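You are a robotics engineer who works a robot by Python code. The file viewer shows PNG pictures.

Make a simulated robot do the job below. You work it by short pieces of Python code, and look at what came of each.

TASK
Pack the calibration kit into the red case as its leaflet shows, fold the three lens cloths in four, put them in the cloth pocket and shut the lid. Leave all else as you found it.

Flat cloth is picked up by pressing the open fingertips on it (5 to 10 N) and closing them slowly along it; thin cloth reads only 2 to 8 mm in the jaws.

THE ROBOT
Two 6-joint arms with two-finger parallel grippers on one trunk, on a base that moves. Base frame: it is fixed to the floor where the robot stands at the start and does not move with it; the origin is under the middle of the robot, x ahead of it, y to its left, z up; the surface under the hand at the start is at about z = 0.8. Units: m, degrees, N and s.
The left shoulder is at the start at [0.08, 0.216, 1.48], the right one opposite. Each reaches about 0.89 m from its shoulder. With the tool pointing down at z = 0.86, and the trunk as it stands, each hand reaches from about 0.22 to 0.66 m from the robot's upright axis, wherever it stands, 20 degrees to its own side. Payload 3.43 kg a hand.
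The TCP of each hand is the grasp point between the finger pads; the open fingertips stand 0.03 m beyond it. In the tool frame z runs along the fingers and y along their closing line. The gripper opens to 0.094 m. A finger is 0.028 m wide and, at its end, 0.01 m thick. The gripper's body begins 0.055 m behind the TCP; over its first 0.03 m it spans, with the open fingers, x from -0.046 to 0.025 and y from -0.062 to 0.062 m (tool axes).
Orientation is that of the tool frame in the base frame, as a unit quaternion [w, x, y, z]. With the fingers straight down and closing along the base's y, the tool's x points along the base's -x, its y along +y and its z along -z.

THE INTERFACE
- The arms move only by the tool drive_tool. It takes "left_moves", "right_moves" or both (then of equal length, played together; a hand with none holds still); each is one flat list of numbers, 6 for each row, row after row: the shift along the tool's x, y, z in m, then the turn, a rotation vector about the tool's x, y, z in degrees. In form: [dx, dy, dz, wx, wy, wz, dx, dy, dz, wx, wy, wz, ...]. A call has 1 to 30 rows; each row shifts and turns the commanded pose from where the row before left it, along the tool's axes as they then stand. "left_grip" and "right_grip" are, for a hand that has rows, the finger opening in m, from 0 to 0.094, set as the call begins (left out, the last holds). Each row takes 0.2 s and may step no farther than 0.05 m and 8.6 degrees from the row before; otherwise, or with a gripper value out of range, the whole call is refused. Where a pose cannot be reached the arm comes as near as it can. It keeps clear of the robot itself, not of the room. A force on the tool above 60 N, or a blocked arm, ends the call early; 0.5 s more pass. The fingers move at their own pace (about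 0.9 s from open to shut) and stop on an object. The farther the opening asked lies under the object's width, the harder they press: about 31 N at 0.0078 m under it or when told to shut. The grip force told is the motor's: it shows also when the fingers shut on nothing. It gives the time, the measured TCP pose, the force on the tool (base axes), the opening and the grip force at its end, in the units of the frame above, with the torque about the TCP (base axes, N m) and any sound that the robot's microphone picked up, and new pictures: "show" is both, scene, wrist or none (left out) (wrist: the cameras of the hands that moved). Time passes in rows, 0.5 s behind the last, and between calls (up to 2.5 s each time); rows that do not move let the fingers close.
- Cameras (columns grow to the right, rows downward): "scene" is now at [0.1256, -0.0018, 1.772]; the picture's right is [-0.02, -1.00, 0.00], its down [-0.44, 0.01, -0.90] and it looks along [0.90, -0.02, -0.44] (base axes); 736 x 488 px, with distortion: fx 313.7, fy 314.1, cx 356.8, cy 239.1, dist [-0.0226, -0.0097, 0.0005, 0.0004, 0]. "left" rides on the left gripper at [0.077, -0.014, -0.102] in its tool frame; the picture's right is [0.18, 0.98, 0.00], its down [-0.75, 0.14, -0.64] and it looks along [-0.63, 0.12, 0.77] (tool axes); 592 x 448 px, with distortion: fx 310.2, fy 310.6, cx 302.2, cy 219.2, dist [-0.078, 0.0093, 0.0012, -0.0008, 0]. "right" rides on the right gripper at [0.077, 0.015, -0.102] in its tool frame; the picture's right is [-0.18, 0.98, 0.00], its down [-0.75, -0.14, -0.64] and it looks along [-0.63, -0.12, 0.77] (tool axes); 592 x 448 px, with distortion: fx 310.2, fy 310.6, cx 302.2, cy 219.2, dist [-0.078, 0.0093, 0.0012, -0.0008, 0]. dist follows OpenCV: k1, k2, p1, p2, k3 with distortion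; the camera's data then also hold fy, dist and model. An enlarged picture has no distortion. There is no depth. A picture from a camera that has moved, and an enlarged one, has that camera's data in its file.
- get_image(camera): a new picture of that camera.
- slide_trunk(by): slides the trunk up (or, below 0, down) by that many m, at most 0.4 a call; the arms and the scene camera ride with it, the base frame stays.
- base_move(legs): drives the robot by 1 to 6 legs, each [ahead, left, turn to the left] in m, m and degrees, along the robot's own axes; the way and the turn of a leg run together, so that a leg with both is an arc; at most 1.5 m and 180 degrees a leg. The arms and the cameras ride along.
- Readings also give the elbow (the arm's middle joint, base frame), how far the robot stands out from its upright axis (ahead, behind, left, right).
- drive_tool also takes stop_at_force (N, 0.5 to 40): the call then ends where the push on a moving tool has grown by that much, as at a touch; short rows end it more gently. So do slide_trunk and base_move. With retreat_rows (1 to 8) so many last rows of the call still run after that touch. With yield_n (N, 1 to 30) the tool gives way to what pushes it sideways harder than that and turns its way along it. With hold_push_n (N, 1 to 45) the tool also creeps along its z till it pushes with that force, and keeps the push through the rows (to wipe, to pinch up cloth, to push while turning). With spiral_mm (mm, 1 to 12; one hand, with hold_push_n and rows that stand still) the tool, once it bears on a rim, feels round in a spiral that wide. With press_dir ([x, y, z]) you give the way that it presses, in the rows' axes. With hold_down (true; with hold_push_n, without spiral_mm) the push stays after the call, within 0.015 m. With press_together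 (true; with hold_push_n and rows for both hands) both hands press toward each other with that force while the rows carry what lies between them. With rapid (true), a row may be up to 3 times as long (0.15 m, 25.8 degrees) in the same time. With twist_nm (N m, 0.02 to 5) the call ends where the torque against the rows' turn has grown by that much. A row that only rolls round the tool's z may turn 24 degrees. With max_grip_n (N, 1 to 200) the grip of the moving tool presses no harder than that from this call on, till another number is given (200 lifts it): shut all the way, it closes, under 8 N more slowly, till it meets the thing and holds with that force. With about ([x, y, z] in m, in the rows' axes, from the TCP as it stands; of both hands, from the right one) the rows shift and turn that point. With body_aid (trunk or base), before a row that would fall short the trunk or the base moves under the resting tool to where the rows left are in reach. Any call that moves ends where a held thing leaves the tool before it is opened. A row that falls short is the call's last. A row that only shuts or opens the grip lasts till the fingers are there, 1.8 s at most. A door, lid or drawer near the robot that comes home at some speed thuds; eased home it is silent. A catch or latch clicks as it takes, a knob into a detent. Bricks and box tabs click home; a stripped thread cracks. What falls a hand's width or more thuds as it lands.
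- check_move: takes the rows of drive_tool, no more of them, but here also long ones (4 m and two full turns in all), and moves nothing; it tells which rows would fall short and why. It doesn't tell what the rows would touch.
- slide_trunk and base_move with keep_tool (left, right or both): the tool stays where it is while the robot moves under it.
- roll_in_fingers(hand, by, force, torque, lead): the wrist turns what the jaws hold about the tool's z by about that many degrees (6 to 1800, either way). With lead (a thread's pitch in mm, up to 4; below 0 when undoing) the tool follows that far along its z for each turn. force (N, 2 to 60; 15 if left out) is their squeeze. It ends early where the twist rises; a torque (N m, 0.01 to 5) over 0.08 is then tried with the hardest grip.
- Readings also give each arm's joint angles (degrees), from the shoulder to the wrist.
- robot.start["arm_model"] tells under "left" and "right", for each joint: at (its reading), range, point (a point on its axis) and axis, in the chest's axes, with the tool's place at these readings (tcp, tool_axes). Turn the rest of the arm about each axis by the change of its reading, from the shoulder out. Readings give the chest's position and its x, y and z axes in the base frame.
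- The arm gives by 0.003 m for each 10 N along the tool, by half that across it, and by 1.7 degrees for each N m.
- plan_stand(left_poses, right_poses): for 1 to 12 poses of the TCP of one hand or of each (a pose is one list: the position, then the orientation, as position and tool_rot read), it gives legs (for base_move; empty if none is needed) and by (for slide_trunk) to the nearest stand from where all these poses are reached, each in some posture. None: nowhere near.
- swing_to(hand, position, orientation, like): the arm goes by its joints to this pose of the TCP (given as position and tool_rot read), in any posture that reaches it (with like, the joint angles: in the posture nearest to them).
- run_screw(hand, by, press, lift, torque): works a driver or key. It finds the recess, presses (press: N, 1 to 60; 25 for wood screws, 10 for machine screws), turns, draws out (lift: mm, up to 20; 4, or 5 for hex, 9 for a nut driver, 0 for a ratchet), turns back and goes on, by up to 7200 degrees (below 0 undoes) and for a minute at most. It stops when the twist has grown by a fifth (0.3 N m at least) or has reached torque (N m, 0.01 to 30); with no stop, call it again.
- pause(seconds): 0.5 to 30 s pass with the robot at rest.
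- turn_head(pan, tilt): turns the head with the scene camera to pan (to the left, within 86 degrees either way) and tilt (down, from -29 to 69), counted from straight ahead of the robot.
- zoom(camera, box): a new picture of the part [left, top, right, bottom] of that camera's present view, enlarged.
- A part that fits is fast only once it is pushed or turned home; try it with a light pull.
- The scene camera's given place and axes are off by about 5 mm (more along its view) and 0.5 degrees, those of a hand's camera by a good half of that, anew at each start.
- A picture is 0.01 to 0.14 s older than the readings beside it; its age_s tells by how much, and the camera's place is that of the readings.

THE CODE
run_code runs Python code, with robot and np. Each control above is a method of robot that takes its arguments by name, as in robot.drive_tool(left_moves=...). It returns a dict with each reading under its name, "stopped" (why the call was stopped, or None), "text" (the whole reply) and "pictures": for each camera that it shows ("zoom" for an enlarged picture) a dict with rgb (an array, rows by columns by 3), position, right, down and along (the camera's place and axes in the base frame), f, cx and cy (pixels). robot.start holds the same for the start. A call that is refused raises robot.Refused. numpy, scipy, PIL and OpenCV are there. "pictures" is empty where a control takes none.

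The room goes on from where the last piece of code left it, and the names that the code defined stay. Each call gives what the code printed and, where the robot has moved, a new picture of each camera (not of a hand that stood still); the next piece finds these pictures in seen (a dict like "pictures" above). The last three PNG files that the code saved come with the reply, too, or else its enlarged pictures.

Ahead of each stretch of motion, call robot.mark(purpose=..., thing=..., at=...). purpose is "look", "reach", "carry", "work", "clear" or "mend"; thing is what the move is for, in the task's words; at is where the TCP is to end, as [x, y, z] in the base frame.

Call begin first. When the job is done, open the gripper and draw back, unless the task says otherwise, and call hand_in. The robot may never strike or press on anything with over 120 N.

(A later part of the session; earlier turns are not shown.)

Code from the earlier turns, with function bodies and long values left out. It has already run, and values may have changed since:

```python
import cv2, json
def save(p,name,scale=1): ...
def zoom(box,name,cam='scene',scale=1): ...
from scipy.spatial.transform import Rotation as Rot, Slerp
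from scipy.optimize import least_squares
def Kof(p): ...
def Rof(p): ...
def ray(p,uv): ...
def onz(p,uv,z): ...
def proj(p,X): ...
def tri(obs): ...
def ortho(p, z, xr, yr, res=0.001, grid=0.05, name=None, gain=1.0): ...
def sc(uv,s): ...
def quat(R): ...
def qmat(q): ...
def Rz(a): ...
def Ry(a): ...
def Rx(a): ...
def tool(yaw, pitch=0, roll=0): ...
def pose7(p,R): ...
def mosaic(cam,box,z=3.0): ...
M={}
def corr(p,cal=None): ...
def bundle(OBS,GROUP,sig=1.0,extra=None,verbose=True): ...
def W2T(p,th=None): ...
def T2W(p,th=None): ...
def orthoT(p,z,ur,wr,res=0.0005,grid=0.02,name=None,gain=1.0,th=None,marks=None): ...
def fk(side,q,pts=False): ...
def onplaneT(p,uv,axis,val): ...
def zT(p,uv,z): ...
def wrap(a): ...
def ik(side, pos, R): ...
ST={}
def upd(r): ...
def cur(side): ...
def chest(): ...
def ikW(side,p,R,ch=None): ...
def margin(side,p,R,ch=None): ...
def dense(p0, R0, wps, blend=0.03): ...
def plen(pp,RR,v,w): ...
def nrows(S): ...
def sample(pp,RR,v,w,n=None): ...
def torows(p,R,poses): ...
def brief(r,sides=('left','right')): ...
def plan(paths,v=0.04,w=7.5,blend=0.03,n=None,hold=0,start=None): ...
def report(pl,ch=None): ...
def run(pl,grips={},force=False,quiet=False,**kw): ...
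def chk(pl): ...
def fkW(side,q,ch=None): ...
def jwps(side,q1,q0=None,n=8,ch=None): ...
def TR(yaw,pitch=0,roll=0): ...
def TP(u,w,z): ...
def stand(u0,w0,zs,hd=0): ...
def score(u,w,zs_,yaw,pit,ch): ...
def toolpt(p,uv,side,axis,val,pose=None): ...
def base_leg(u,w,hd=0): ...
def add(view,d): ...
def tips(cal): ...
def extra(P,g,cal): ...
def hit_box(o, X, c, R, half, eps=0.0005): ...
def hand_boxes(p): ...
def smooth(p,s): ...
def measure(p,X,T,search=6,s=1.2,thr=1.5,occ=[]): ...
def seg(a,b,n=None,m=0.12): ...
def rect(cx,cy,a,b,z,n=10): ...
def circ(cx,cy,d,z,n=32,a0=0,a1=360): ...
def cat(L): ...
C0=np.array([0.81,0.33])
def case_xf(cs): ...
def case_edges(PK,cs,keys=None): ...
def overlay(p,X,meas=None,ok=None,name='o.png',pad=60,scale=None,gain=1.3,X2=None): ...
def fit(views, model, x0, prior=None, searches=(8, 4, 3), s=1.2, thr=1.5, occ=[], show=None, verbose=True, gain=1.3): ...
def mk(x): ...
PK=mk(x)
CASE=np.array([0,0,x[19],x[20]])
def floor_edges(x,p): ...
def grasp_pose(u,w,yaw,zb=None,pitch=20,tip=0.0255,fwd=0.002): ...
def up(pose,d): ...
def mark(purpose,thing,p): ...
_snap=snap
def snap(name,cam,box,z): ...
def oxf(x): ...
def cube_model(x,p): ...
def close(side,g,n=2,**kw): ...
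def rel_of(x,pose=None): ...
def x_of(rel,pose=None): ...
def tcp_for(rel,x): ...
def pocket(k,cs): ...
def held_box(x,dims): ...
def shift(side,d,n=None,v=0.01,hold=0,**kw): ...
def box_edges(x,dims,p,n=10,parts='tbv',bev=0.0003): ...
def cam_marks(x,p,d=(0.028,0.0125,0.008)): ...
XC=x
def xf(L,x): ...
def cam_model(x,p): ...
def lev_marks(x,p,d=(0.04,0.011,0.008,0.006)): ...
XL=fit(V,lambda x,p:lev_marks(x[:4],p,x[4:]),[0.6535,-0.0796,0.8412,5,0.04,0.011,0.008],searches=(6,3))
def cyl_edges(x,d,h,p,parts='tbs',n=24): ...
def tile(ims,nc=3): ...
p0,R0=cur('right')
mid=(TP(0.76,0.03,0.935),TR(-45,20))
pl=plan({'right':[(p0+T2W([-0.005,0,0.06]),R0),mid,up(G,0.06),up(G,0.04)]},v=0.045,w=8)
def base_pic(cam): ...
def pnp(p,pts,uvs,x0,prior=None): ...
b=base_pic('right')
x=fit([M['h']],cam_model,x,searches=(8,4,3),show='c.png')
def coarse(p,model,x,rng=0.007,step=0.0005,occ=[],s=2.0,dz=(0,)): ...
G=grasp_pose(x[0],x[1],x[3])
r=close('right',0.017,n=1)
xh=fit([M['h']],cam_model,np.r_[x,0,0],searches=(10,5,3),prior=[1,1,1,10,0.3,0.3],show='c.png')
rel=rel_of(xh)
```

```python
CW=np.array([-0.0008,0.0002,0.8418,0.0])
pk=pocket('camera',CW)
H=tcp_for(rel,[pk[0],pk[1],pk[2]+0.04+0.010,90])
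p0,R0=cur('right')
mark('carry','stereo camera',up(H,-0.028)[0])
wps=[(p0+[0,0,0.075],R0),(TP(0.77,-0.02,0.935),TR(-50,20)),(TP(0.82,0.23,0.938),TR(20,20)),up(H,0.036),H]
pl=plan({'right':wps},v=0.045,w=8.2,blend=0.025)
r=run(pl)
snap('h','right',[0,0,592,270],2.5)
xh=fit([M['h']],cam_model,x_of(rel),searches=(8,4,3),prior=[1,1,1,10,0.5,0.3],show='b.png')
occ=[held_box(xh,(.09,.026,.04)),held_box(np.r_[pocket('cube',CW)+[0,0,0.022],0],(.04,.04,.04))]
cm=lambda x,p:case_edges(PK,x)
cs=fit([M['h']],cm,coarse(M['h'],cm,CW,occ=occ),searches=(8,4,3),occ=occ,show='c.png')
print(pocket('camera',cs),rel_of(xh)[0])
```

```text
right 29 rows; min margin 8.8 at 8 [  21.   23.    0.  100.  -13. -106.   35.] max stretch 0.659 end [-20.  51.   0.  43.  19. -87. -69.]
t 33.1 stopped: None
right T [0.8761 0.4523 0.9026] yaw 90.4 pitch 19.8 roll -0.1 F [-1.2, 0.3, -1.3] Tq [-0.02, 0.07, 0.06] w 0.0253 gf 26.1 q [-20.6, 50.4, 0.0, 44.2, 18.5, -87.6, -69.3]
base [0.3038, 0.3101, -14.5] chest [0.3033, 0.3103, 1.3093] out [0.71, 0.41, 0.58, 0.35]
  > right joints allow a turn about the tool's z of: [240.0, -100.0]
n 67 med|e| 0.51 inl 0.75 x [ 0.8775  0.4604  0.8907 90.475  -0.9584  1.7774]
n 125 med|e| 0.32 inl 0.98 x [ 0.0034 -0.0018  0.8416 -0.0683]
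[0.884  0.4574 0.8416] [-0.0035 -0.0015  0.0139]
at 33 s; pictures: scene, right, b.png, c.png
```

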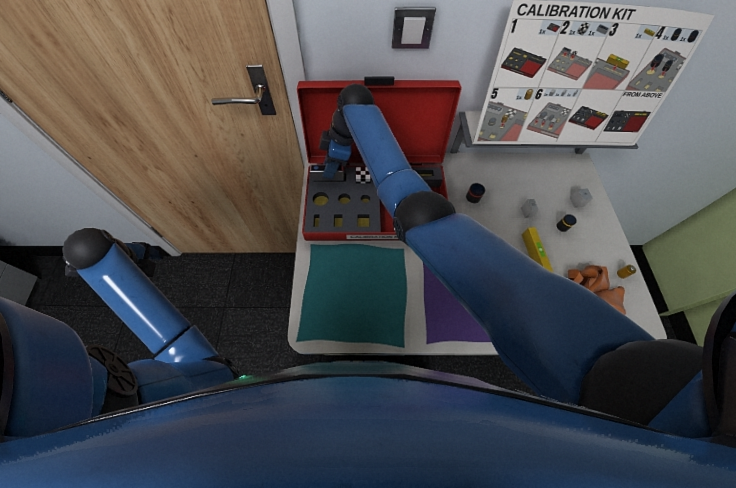

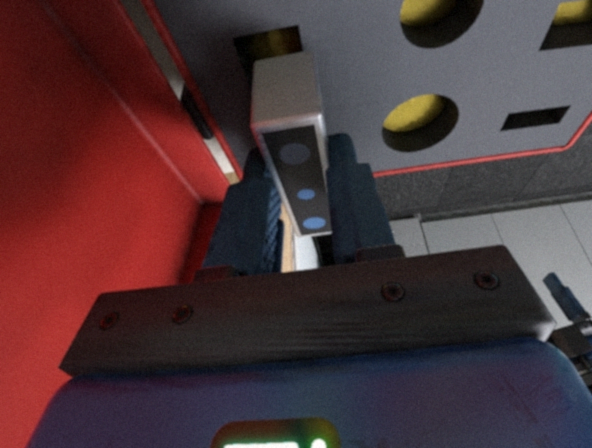

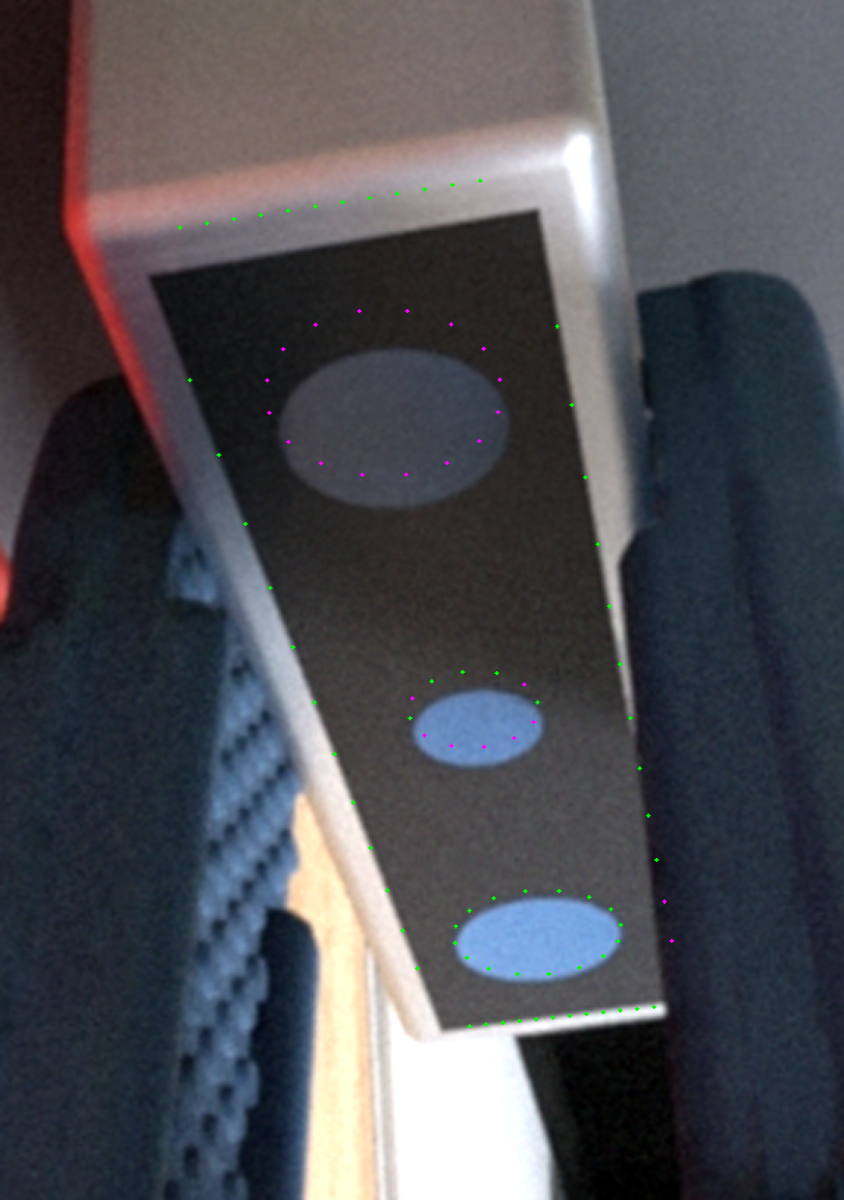

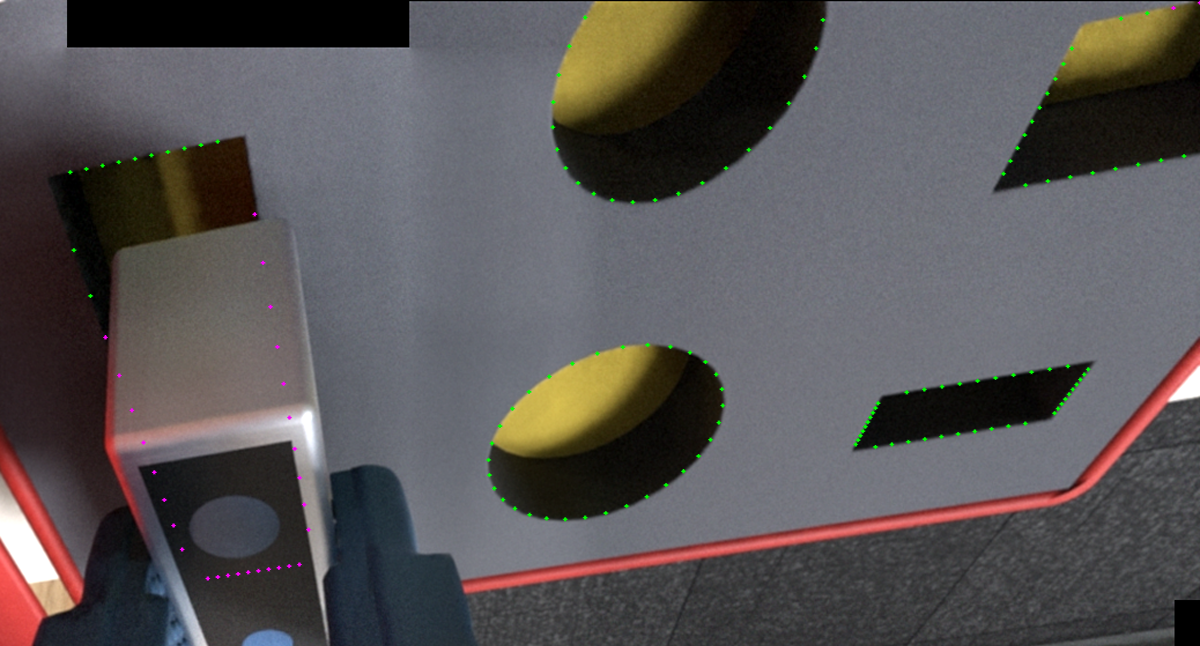

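```python
r=robot.get_image(camera='right');print(r['text'],r.keys())
b=base_pic('right')
for k in('r0','r1','r2','hcam','h'):
    p,R=M[k]['tcp']; print(k,R.T@(M[k]['position']-p),np.degrees(Rot.from_matrix(R.T@Rof(M[k]).T).as_rotvec()))
p,R=cur('right');print(R.T@(b['position']-p),np.degrees(Rot.from_matrix(R.T@Rof(b).T).as_rotvec()),b['age_s'])
x=pnp(b,[(-0.028,0,0),(0,0,0),(0.028,0,0)],[(294.5,153.5),(306,194.5),(314,223)],x_of(rel),prior=[1,1,1,10,0.5,0.1])
xh=fit([M['h']],cam_model,x,searches=(8,4,3),prior=[1,1,1,10,0.5,0.1],show='b.png')
print(rel_of(xh)[0],x_of(rel))
```

```text
taken dict_keys(['stopped', 'text', 'taken', 'pictures'])
r0 [ 0.0767  0.0154 -0.1005] [-29.0784 -34.9498  96.0293]
r1 [ 0.0768  0.0154 -0.1005] [-29.0497 -34.8691  96.0787]
r2 [ 0.077   0.0152 -0.1002] [-29.0272 -34.9465  96.0576]
hcam [ 0.0786  0.0145 -0.1009] [-28.9517 -34.8436  95.9903]
h [ 0.0769  0.0137 -0.1002] [-29.0731 -34.9667  96.0677]
[ 0.0769  0.0137 -0.1002] [-29.0731 -34.9667  96.0677] 0.028
pnp [ 0.8776  0.4619  0.8911 90.0596  0.1439  0.018 ] [ 0.   0.1 -0.1 -0.3  0.   0.2  0.   0.   0.  -0.   0.   0. ]
n 86 med|e| 0.41 inl 0.86 x [ 0.8776  0.4629  0.8902 90.2383 -0.2065  0.0303]
[-0.0057 -0.0015  0.0152] [ 0.8767  0.4604  0.8901 90.3462  0.1272  0.018 ]
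at 33 s; pictures: b.png
```

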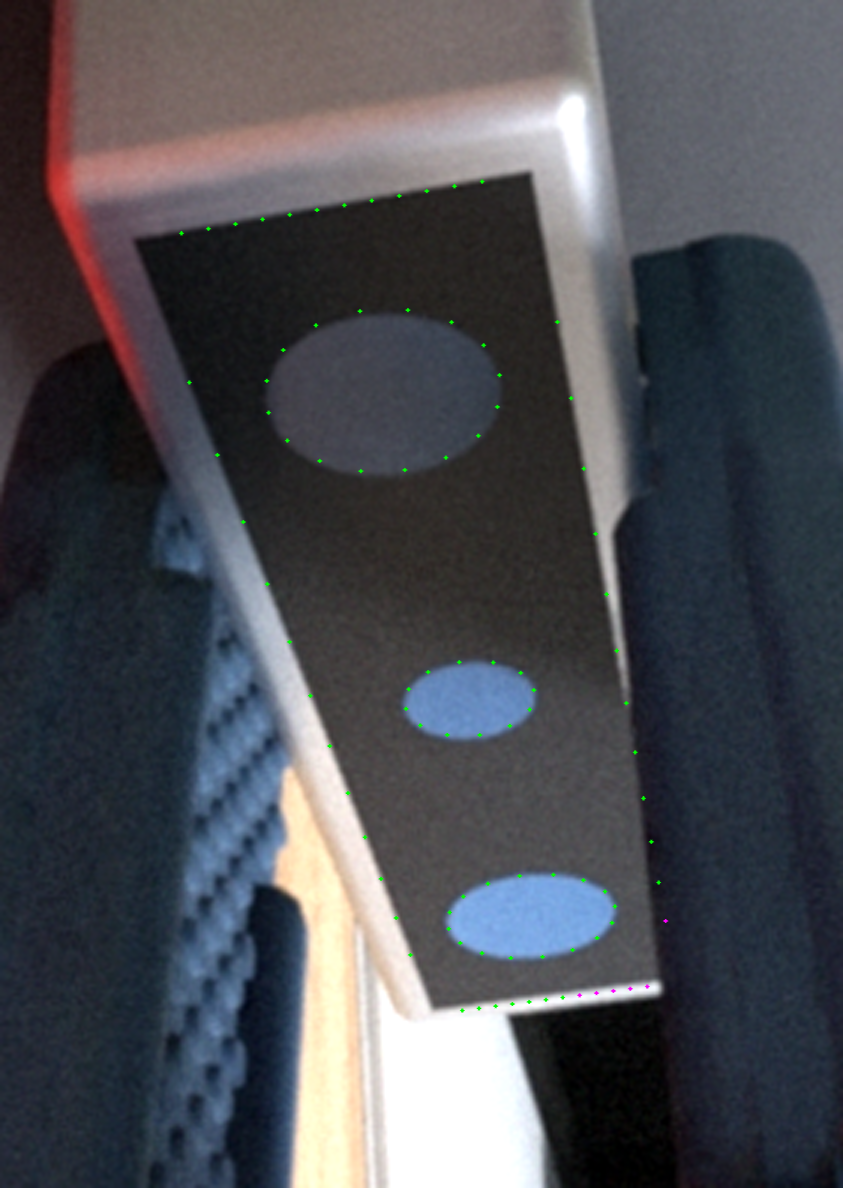

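```python
MOUNT={'right':np.array([0.0768,0.0154,-0.1005])}
RM={'right':Rot.from_matrix([M[k]['tcp'][1].T@Rof(M[k]).T for k in('r0','r1','r2','hcam','h')]).mean().as_matrix()}
pl0,Rl0=np.array(robot.start['left_position']),qmat(robot.start['left_tool_rot'])
MOUNT['left']=Rl0.T@(M['l0']['position']-pl0);RM['left']=Rl0.T@Rof(M['l0']).T
def rigid(m,set_state=True):
    s=m['cam']
    if s=='scene': return m
    R=Rof(m).T@RM[s].T; p=m['tcp'][0]
    m['told']=m.get('told',m['position']); m['tcp']=(p,R); m['position']=p+R@MOUNT[s]
    if set_state: ST[s+'_tool_rot']=quat(R)
    return m
def snap(name,cam,box,z):
    m=_snap(name,cam,box,z)
    if cam!='scene': m['width']=ST[cam+'_gripper_width']
    return rigid(m)
_bp=base_pic
def base_pic(cam): return rigid(_bp(cam))
rigid(M['h']);rigid(M['hcam'],False);rigid(M['r2'],False)
def sil(x,p,a,b,out,r,n=10):
    c,R=oxf(x); X,T=seg(a,b,n); X=X@R.T+c;T=T@R.T
    N=np.cross(T,X-corr(p)['position']);N/=np.linalg.norm(N,axis=1,keepdims=True); N*=np.sign(N@(R@np.array(out,float)))[:,None]
    return X+r*N,T
def near_sil(x,p,dims,r,sides=True,far=False):
    a,b,h=dims[0]/2-r,dims[1]/2-r,dims[2]-r
    L=[sil(x,p,(-a,-b,-h),(-a,b,-h),(-1,0,-1),r,14)]
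    if sides: L+=[sil(x,p,(-a,s*b,-r),(-a,s*b,-h),(0,s,0),r,10) for s in(1,-1)]
    if far: L+=[sil(x,p,(a,-b,-r),(a,b,-r),(1,0,1),r,14)]
    return cat(L)
def cam_model2(x,p):
    return cat([xf(circ(0.028,0,0.0121,0.0004,16)+circ(-0.028,0,0.0121,0.0004,16)+circ(0,0,0.008,0.0004,12)+rect(0,0,0.082,0.019,0.0002,12),x),near_sil(x,p,(0.09,0.026,0.04),0.0018)])
x0=x_of((np.array([-0.0055,0.0002,0.0149]),rel[1]));print(x0)
xh=fit([M['h']],cam_model2,x0,searches=(6,4,3),prior=[1,1,1,10,0.5,0.2],show='b.png')
cs=fit([M['h']],cm,coarse(M['h'],cm,CW,occ=occ),searches=(8,4,3),occ=occ)
print(pocket('camera',cs),rel_of(xh)[0])
```

```text
[ 0.8759  0.4625  0.8905 90.3137  0.0741  0.0283]
n 121 med|e| 0.42 inl 1.00 x [ 0.8758  0.4627  0.8902 90.2031  0.124   0.181 ]
n 124 med|e| 0.32 inl 0.98 x [ 0.0017 -0.0019  0.8419 -0.0692]
[0.8823 0.4573 0.8419] [-0.0055  0.0002  0.0152]
at 33 s; pictures: b.png
```

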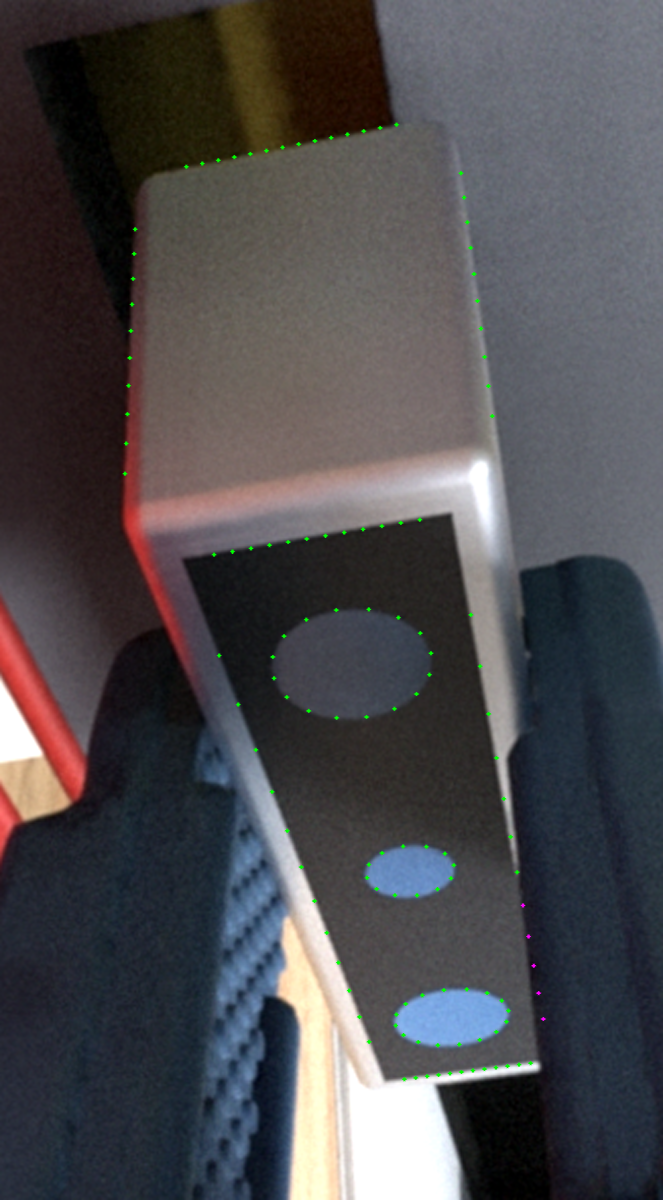

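```python
rel=rel_of(xh); pk=pocket('camera',cs)
A=tcp_for(rel,[pk[0],pk[1],pk[2]+0.04+0.003,90+cs[3]])
pl=plan({'right':[A,up(A,-0.022)]},v=0.006,blend=0);report(pl);chk(pl)
r=run(plan({'right':[A]},v=0.006))
snap('h','right',[0,0,592,270],2.5)
print('err',W2T(cur('right')[0]-A[0]),x_of(rel))
xh=fit([M['h']],cam_model2,x_of(rel),searches=(4,3),prior=[1,1,1,10,0.5,0.2])
occ[0]=held_box(xh,(.09,.026,.04))
cs=fit([M['h']],cm,cs,searches=(8,4,3),occ=occ,show='c.png')
print(pocket('camera',cs),rel_of(xh)[0])
```

```text
right 7 rows; min margin 28.1 at 0 [-20.  51.   0.  43.  19. -87. -70.] max stretch 0.671 end [-20.  52.   0.  35.  19. -81. -72.]
every row is in reach
right 2 rows; min margin 28.5 at 0 [-20.  51.   0.  43.  19. -87. -70.] max stretch 0.663 end [-20.  52.   0.  41.  19. -86. -70.]
t 33.9 stopped: None
right T [0.8823 0.4472 0.8965] yaw 90.3 pitch 19.7 roll -0.3 F [-0.6, -0.7, -2.6] Tq [0.17, 0.03, -0.06] w 0.0253 gf 25.7 q [-20.0, 51.4, 0.0, 41.2, 18.4, -85.6, -70.5]
base [0.3038, 0.3101, -14.5] chest [0.3034, 0.3107, 1.3093] out [0.72, 0.41, 0.59, 0.35]
  > right joints allow a turn about the tool's z of: [240.0, -100.0]
err [-0.0001  0.0003 -0.0007] [ 0.8821  0.4576  0.8841 90.1036  0.2411 -0.1148]
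n 121 med|e| 0.40 inl 0.93 x [ 0.8821  0.4576  0.8841 90.1366  0.2416 -0.0617]
n 125 med|e| 0.41 inl 0.98 x [ 0.0017 -0.0018  0.842  -0.0612]
[0.8823 0.4574 0.842 ] [-0.0056  0.0002  0.0152]
at 34 s; pictures: scene, right, c.png
```

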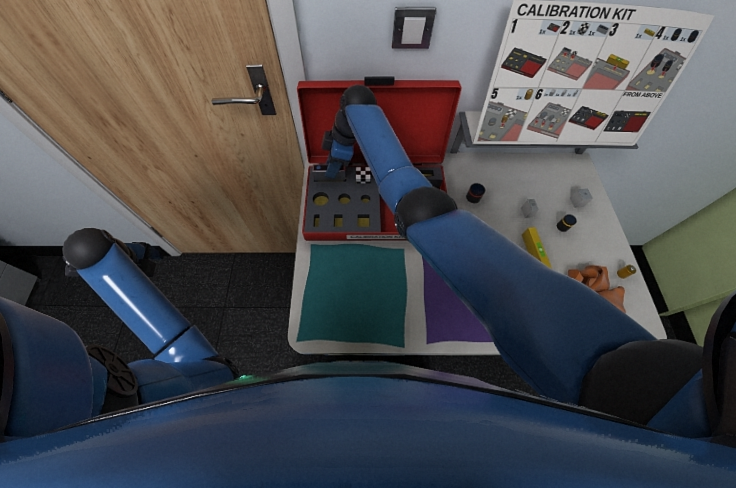

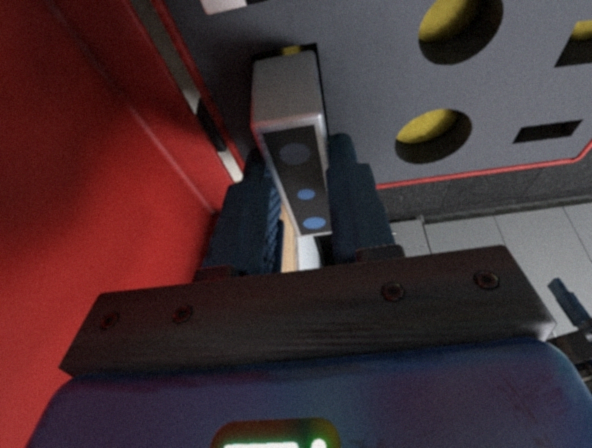

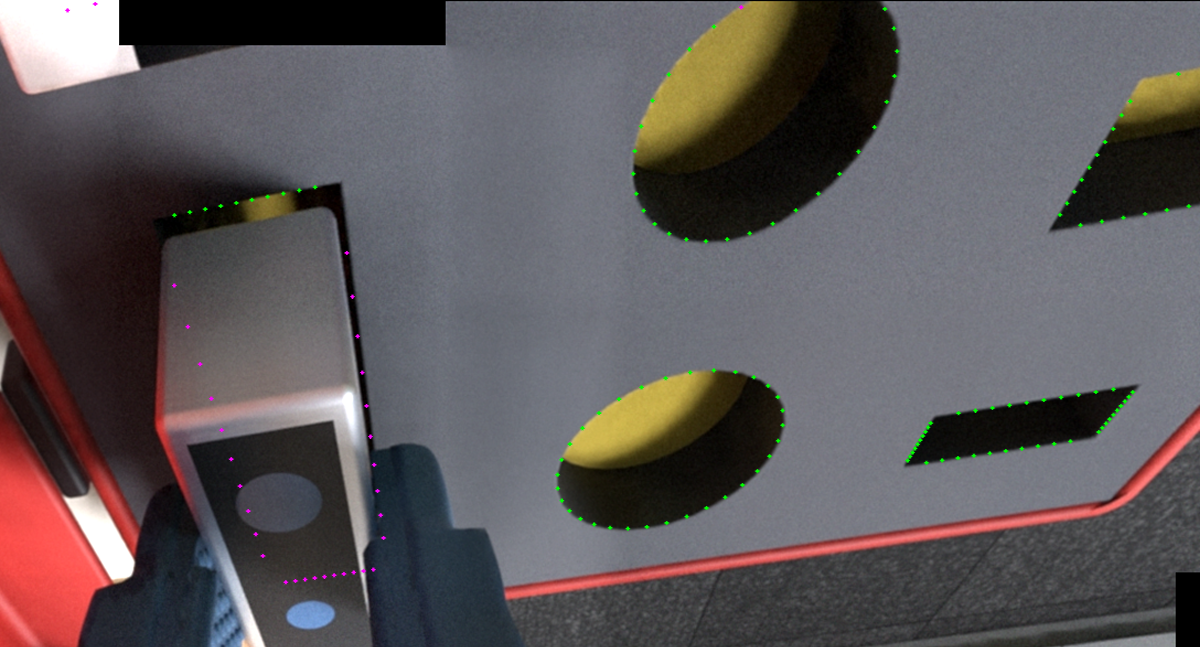

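```python
def insert(k,xh,cs,h=0.04,extra=0.001):
    pk=pocket(k,cs); zs=pk[2]-0.0182+h
    c,R=oxf(xh); bot=W2T(c-R[:,2]*h)
    rel=rel_of(xh)
    d=np.array([pk[0]-bot[0],pk[1]-bot[1],zs-xh[2]-extra]); print('d',d)
    p,Rt=cur('right')
    n=4; rows=list(Rt.T@T2W([d[0],d[1],-0.001]))+[0,0,0]+(list(Rt.T@T2W([0,0,(d[2]+0.001)/n]))+[0,0,0])*n if np.hypot(*d[:2])>0.0004 else (list(Rt.T@T2W(d/n))+[0,0,0])*n
    r=upd(robot.drive_tool(right_moves=[float(a) for a in rows],stop_at_force=7)); brief(r,['right'])
    x=x_of(rel); print('top now',x,'seated',zs,'gap mm %.1f'%((x[2]-zs)*1000)); return x[2]-zs
insert('camera',xh,cs)
```

```text
d [ 0.0001  0.     -0.0213]
t 35.2 stopped: None
right T [0.8828 0.4467 0.8761] yaw 90.3 pitch 19.7 roll -0.3 F [0.3, -0.8, -0.6] Tq [0.18, 0.02, 0.05] w 0.0253 gf 25.8 q [-19.9, 52.4, 0.0, 35.7, 18.7, -81.3, -72.0]
base [0.3038, 0.3102, -14.5] chest [0.3033, 0.3107, 1.3093] out [0.72, 0.41, 0.59, 0.35]
  > right joints allow a turn about the tool's z of: [240.0, -100.0]
top now [ 0.8826  0.4571  0.8637 90.1553  0.2413 -0.012 ] seated 0.8637966589106977 gap mm -0.1
at 35 s; pictures: scene, right
```

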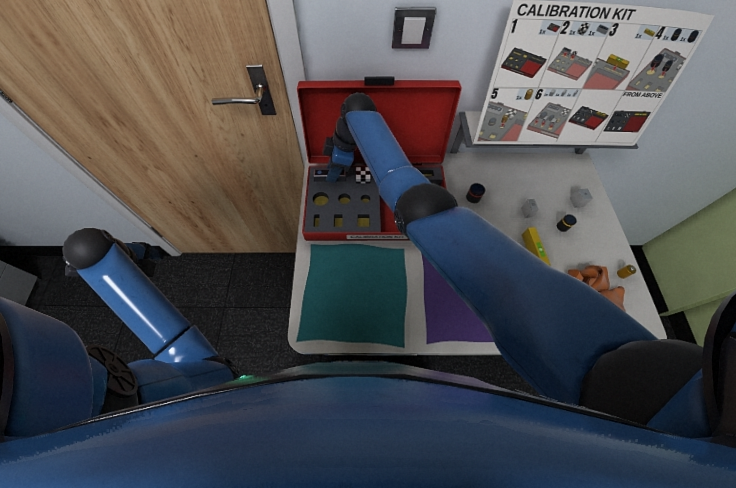

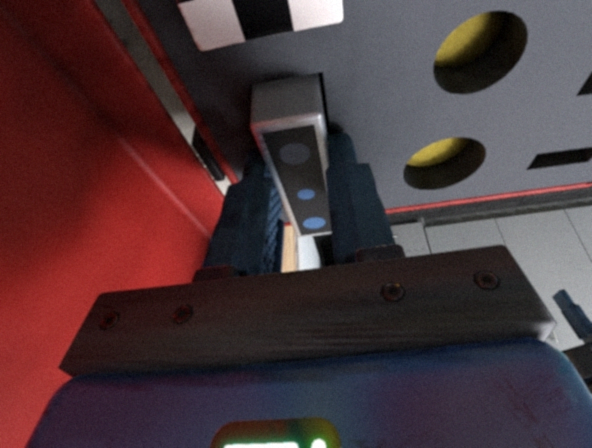

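```python
p0,R0=cur('right')
mark('clear','stereo camera',p0+[0,0,0.05])
r=close('right',0.04,n=1); print(ST['right_gripper_width'])
G=grasp_pose(XL[0]-0.0007,XL[1],XL[3])
mark('reach','spirit level',G[0])
pl=plan({'right':[(p0+T2W([-0.004,0,0.055]),R0),(TP(0.76,0.2,0.925),TR(45,20)),up(G,0.055),up(G,0.035)]},v=0.045,w=8)
r=run(pl)
snap('h','right',[0,0,592,270],2.5)
def lev_model(x,p):
    L=[xf(rect(0,0,0.04,0.011,0.0002,10)+circ(0,0,0.008,0.0004,16),x),near_sil(x,p,(0.13,0.02,0.04),0.001,far=True)]
    a,b,r_=0.064,0.009,0.001
    L+=[sil(x,p,(-a,-b,-r_),(a,-b,-r_),(0,-1,1),r_,14)]
    return cat(L)
x=coarse(M['h'],lev_model,[XL[0],XL[1],0.841,XL[3]],dz=(-0.001,0,0.001))
x=fit([M['h']],lev_model,x,searches=(8,4,3),show='c.png')
```

```text
0.0403
right 16 rows; min margin 4.4 at 10 [  18.    9.    0.  116.   15. -111.  -39.] max stretch 0.661 end [  42.    7.    0.  113.   15. -106.  -41.]
t 39.7 stopped: None
right T [ 0.6426 -0.0803  0.8881] yaw 5.5 pitch 20.1 roll 0.1 F [2.6, 0.7, -0.7] Tq [-0.03, 0.48, 0.05] w 0.0403 gf 0.0 q [42.2, 6.9, 0.0, 113.1, 15.3, -105.7, -41.3]
base [0.3038, 0.3102, -14.5] chest [0.3033, 0.3109, 1.3093] out [0.45, 0.41, 0.59, 0.52]
  > right joints allow a turn about the tool's z of: [210.0, -130.0]
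n 90 med|e| 0.24 inl 0.98 x [ 0.6535 -0.0796  0.8401  5.4271]
at 40 s; pictures: scene, right, c.png
```

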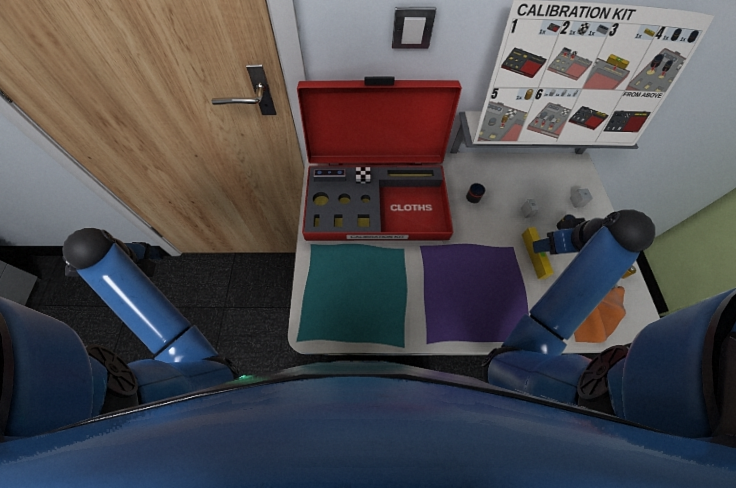

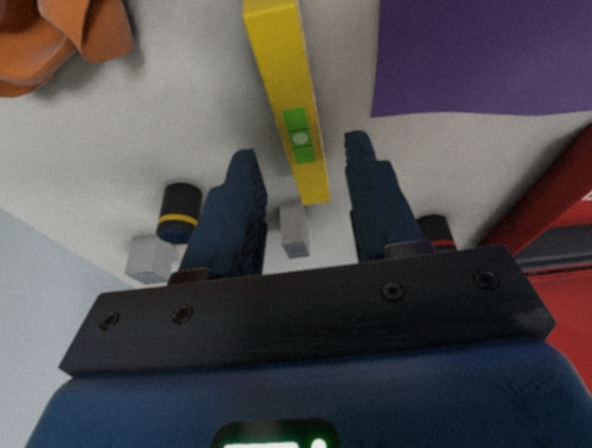

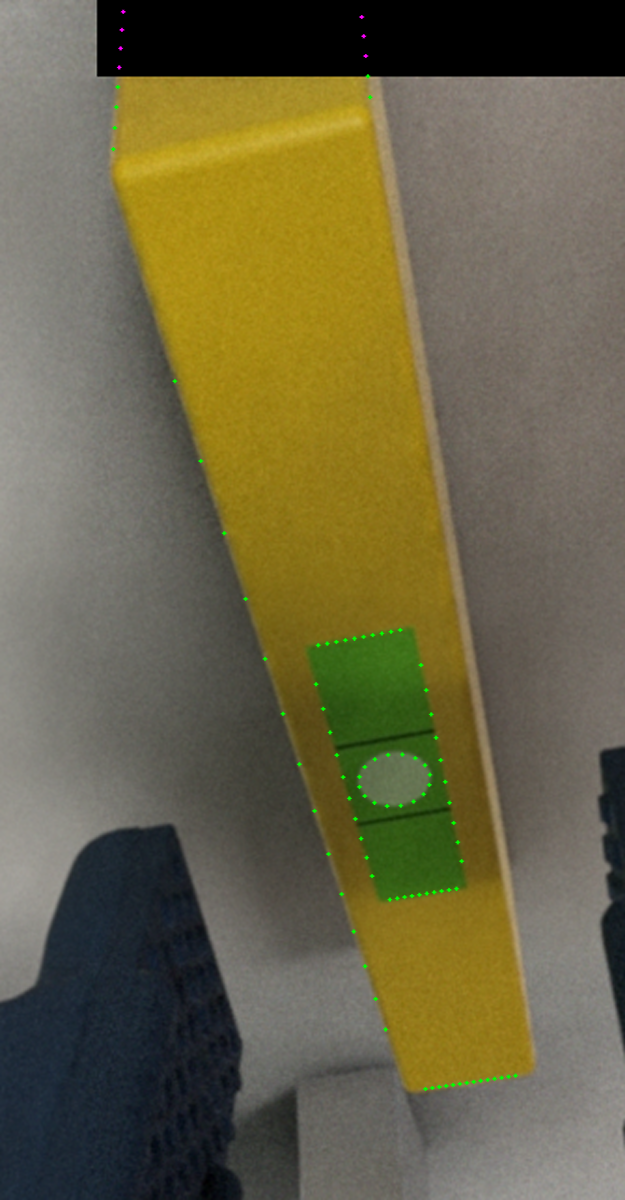

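```python
G=grasp_pose(x[0],x[1],x[3])
r=run(plan({'right':[G]},v=0.02))
r=close('right',0.011,n=1); brief(r,['right'])
snap('h','right',[190,0,410,260],3);
x=coarse(M['h'],lev_model,x,rng=0.003,dz=(-0.001,0,0.001))
xh=fit([M['h']],lev_model,np.r_[x,0,0],searches=(10,5,3),prior=[1,1,1,10,0.2,0.2],show='c.png')
rel=rel_of(xh);print(rel[0])
```

```text
right 2 rows; min margin 12.4 at 0 [  42.    6.    0.  111.   15. -103.  -42.] max stretch 0.459 end [  42.    5.    0.  109.   15. -100.  -43.]
t 40.5 stopped: None
right T [ 0.6456 -0.0808  0.8542] yaw 5.4 pitch 20.0 roll 0.1 F [1.4, 0.0, -0.6] Tq [-0.02, 0.33, 0.1] w 0.0403 gf 0.1 q [41.8, 5.4, 0.0, 108.5, 14.8, -99.8, -42.7]
base [0.3038, 0.3101, -14.5] chest [0.3031, 0.3105, 1.3093] out [0.46, 0.41, 0.59, 0.52]
  > right joints allow a turn about the tool's z of: [210.0, -130.0]
t 41.4 stopped: None
right T [ 0.6457 -0.0807  0.8548] yaw 5.4 pitch 20.0 roll 0.1 F [1.2, 0.0, -0.9] Tq [-0.05, 0.32, 0.07] w 0.0194 gf 23.7 q [41.8, 5.5, 0.0, 108.5, 14.8, -99.9, -42.7]
base [0.3038, 0.3101, -14.5] chest [0.3031, 0.3106, 1.3093] out [0.46, 0.41, 0.59, 0.52]
  > right joints allow a turn about the tool's z of: [210.0, -130.0]
n 80 med|e| 0.18 inl 0.94 x [ 0.6535 -0.0798  0.8403  5.4526 -0.192  -0.0087]
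[-0.0024  0.0001  0.0163]
at 41 s; pictures: scene, right, c.png
```

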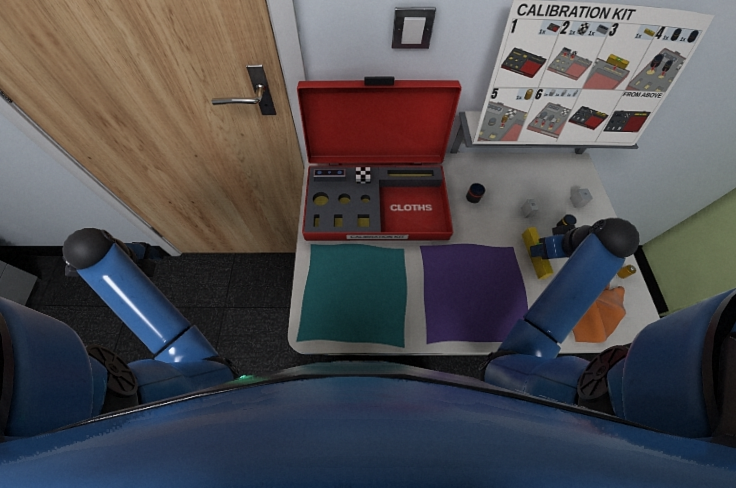

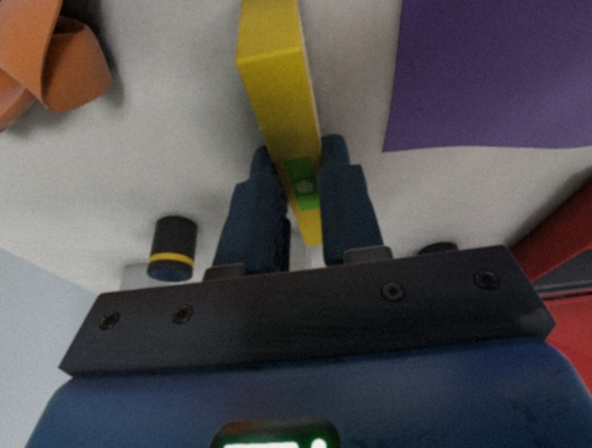

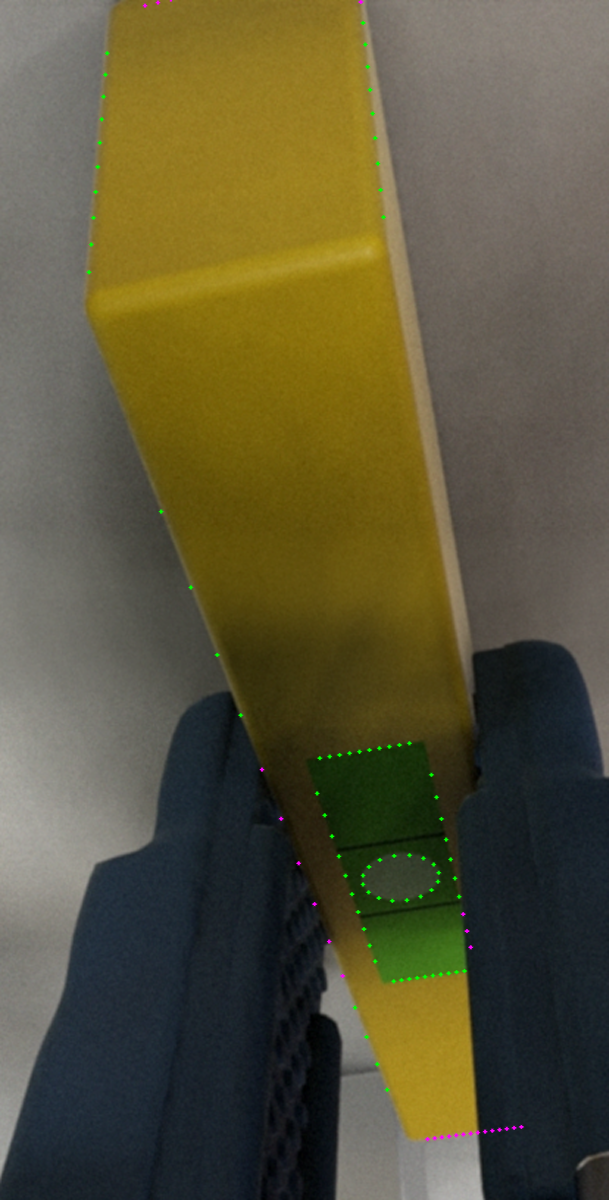

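```python
def foam_edges(e,cs):
    u0,w0=C0
    L=[seg((e[0]-u0,0.145-w0,0),(e[0]-u0,0.318-w0,0),24,0.03),seg((0.72-u0,e[1]-w0,0),(0.87-u0,e[1]-w0,0),20,0.03),seg((0.875-u0,e[2]-w0,0),(0.917-u0,e[2]-w0,0),16,0.05),seg((e[3]-u0,0.145-w0,0),(e[3]-u0,0.51-w0,0),30,0.03)]
    X,T=cat(L); c,R=case_xf(cs); return X@R.T+c,T@R.T
FE=fit([M['s2'],M['s3']],lambda x,p:foam_edges(x,CASE),[0.8727,0.3213,0.1406,0.919],searches=(3,2),show='a.png')
cm2=lambda x,p:cat([case_edges(PK,x),foam_edges(FE,x)])
CW=np.array([0.0012,0.0027,0.842,0.0])
pk=pocket('level',CW)
H=tcp_for(rel,[pk[0],pk[1],pk[2]+0.04+0.012,-90])
p0,R0=cur('right')
mark('carry','spirit level',up(H,-0.03)[0])
wps=[(p0+[0,0,0.066],R0),(TP(0.77,0.08,0.922),TR(-45,20)),(H[0]+T2W([-0.012,-0.005,0.02]),H[1]),H]
pl=plan({'right':wps},v=0.045,w=8,blend=0.025)
r=run(pl)
snap('h','right',[0,0,592,270],2.5)
xh=fit([M['h']],lev_model,x_of(rel),searches=(6,4,3),prior=[1,1,1,10,0.3,0.2],show='b.png')
occ=[held_box(xh,(.13,.02,.04))]
cs=fit([M['h']],cm2,coarse(M['h'],cm2,CW,rng=0.004,occ=occ),searches=(8,4,3),occ=occ,show='c.png')
print(pocket('level',cs),rel_of(xh)[0])
```

```text
n 180 med|e| 0.15 inl 1.00 x [0.8723 0.3214 0.1399 0.9182]
right 15 rows; min margin 5.1 at 1 [  40.    9.    0.  116.   14. -110.  -36.] max stretch 0.654 end [ -14.   50.    0.   47.  -20. -100.  101.]
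t 45.0 stopped: None
right T [0.8965 0.2402 0.9063] yaw -90.1 pitch 20.2 roll 0.2 F [0.3, -0.6, -1.2] Tq [0.06, 0.2, -0.04] w 0.0191 gf 24.7 q [-13.7, 49.6, 0.0, 46.4, -19.9, -100.2, 101.2]
base [0.3038, 0.3101, -14.5] chest [0.3029, 0.3104, 1.3093] out [0.73, 0.41, 0.58, 0.35]
  > right joints allow a turn about the tool's z of: [70.0, -270.0]
n 80 med|e| 0.26 inl 0.96 x [  0.8967   0.2329   0.8922 -90.0276   0.0085  -0.1132]
n 11 med|e| 0.34 inl 1.00 x [0.0014 0.0984 0.8418 0.2153]
[0.8973 0.3283 0.8418] [-0.0019  0.0002  0.0158]
at 45 s; pictures: scene, right, 1a.png, b.png, c.png
```

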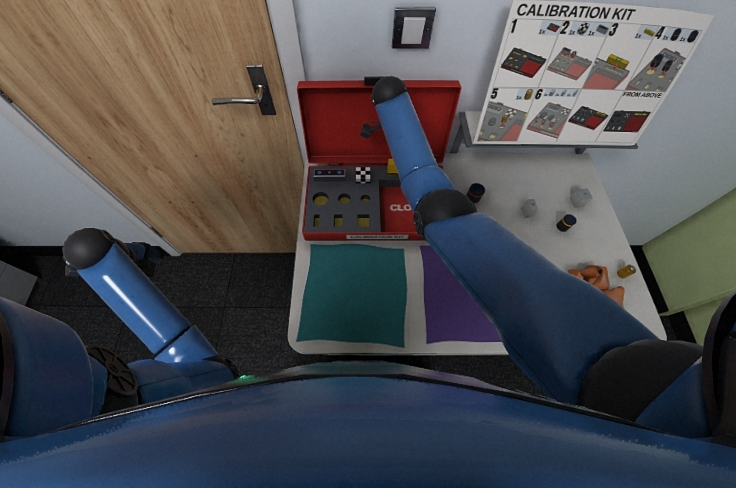

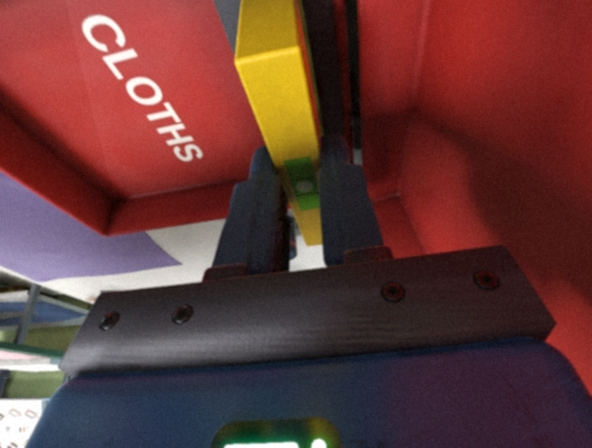

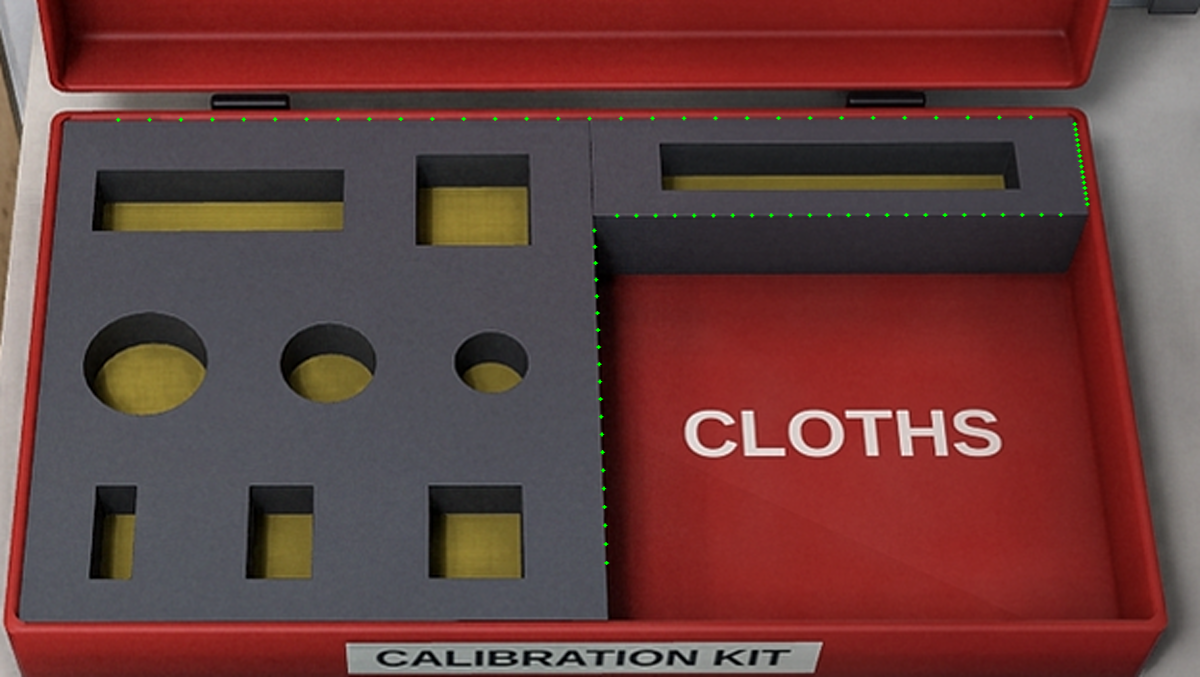

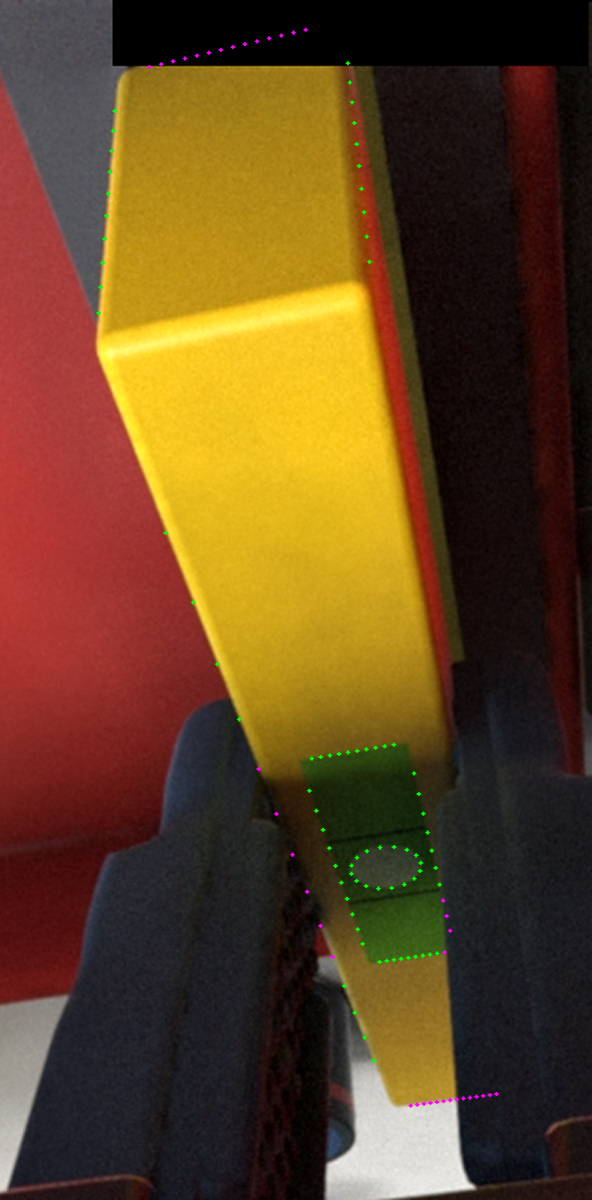

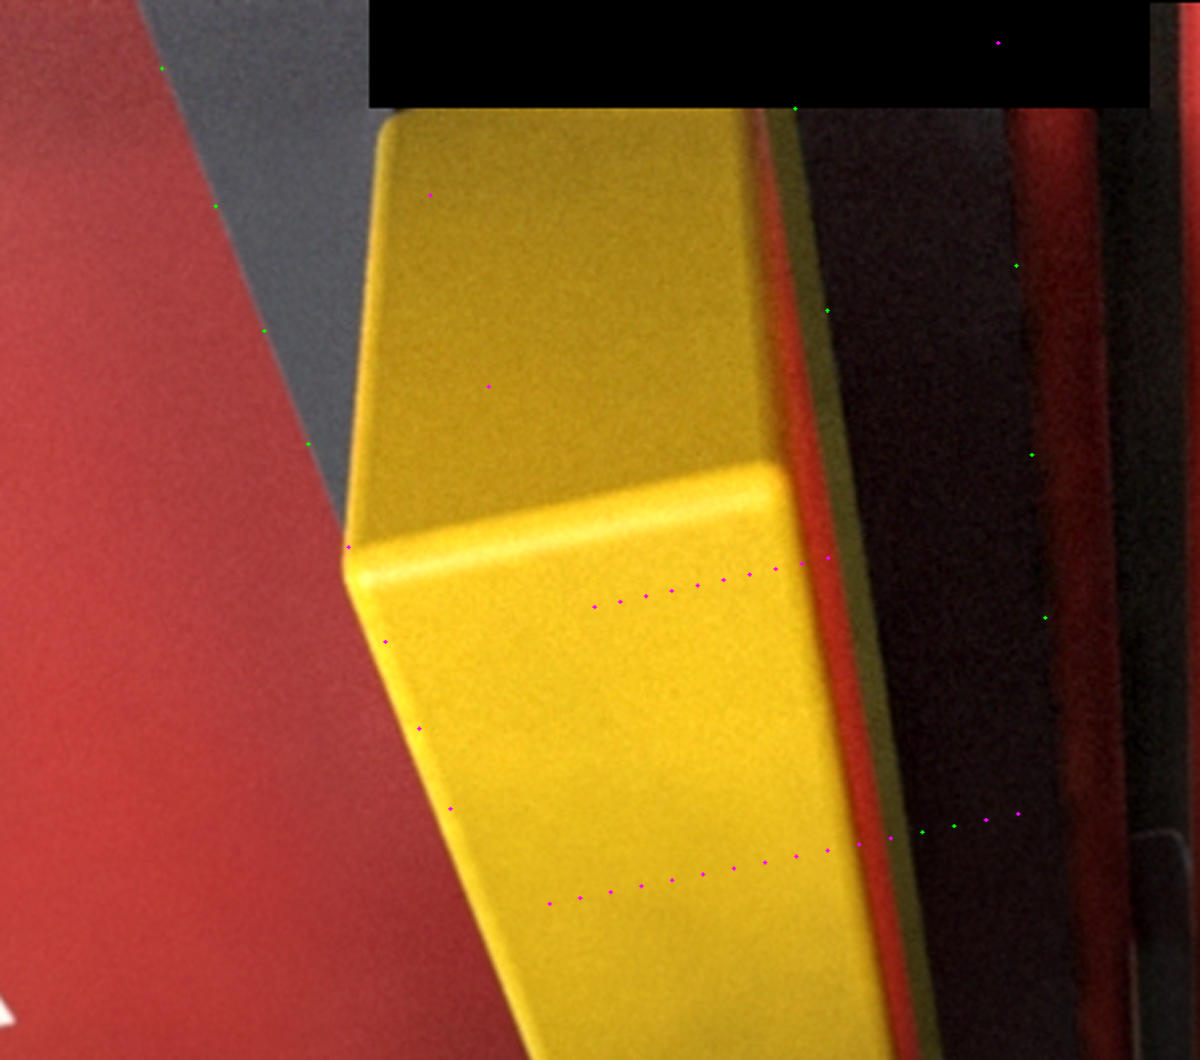

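```python
snap('s','scene',[340,140,440,225],6)
csS=fit([M['s']],lambda x,p:case_edges(PK,x,['red','yellow','brass','b12','b20','b30']),CASE,searches=(4,3))
# CLOTHS lettering as an edge model
zf=None
def letters(p,z):
    im=orthoT(corr(p),z,(0.785,0.82),(0.16,0.295),res=0.0001,grid=0); g=cv2.GaussianBlur(im[...,1].astype(np.float32),(0,0),2)
    return g
best=[]
for z in np.arange(0.801,0.809,0.0005):
    a=letters(M['s1'],z);b=letters(M['s3'],z); (dx,dy),_=cv2.phaseCorrelate(a,b); best.append((np.hypot(dx,dy),z,dx,dy))
print(min(best)); zf=min(best)[1]
g=letters(M['s3'],zf); th=(np.percentile(g,10)+np.percentile(g,97))/2
cn,_=cv2.findContours((g>th).astype(np.uint8),cv2.RETR_LIST,cv2.CHAIN_APPROX_NONE)
LX=[];LT=[]
for c in cn:
    c=c[:,0].astype(float)
    if len(c)<80: continue
    for i in range(0,len(c),25):
        t=c[(i+6)%len(c)]-c[i-6]
        if np.linalg.norm(t)<11: continue
        LX.append([0.82-c[i,1]*1e-4-C0[0],0.295-c[i,0]*1e-4-C0[1],zf-CASE[2]]);LT.append(np.array([-t[1],-t[0],0])/np.linalg.norm(t))
LX=np.array(LX);LT=np.array(LT);print(len(LX))
def let_edges(cs):
    c,R=case_xf(cs); return LX@R.T+c,LT@R.T
cm3=lambda x,p:cat([cm2(x,p),let_edges(x)])
cs=fit([M['h']],cm3,coarse(M['h'],cm3,CW,rng=0.004,occ=occ),searches=(8,4,3),occ=occ,prior=[1,1,0.0003,0.3],show='c.png')
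print(pocket('level',cs),xh)
xs=xh.copy(); xs[:3]+=pocket('level',csS)-pocket('level',cs); VKEY='levh'
overlay(M['s'],box_edges(xs,(.13,.02,.04),M['s'])[0],X2=case_edges(PK,csS,['level'])[0],name='a.png',scale=4);
```

```text
n 119 med|e| 0.10 inl 1.00 x [-0.0002  0.0002  0.843   0.0429]
(np.float64(0.2357933331751672), np.float64(0.8034999999999998), 0.23371590442309298, -0.031230946023953265)
209
n 210 med|e| 0.70 inl 0.97 x [-0.0018  0.0024  0.8456 -0.0015]
[0.8938 0.232  0.8456] [  0.8967   0.2329   0.8922 -90.0276   0.0085  -0.1132]
at 45 s; pictures: c.png, a.png
```

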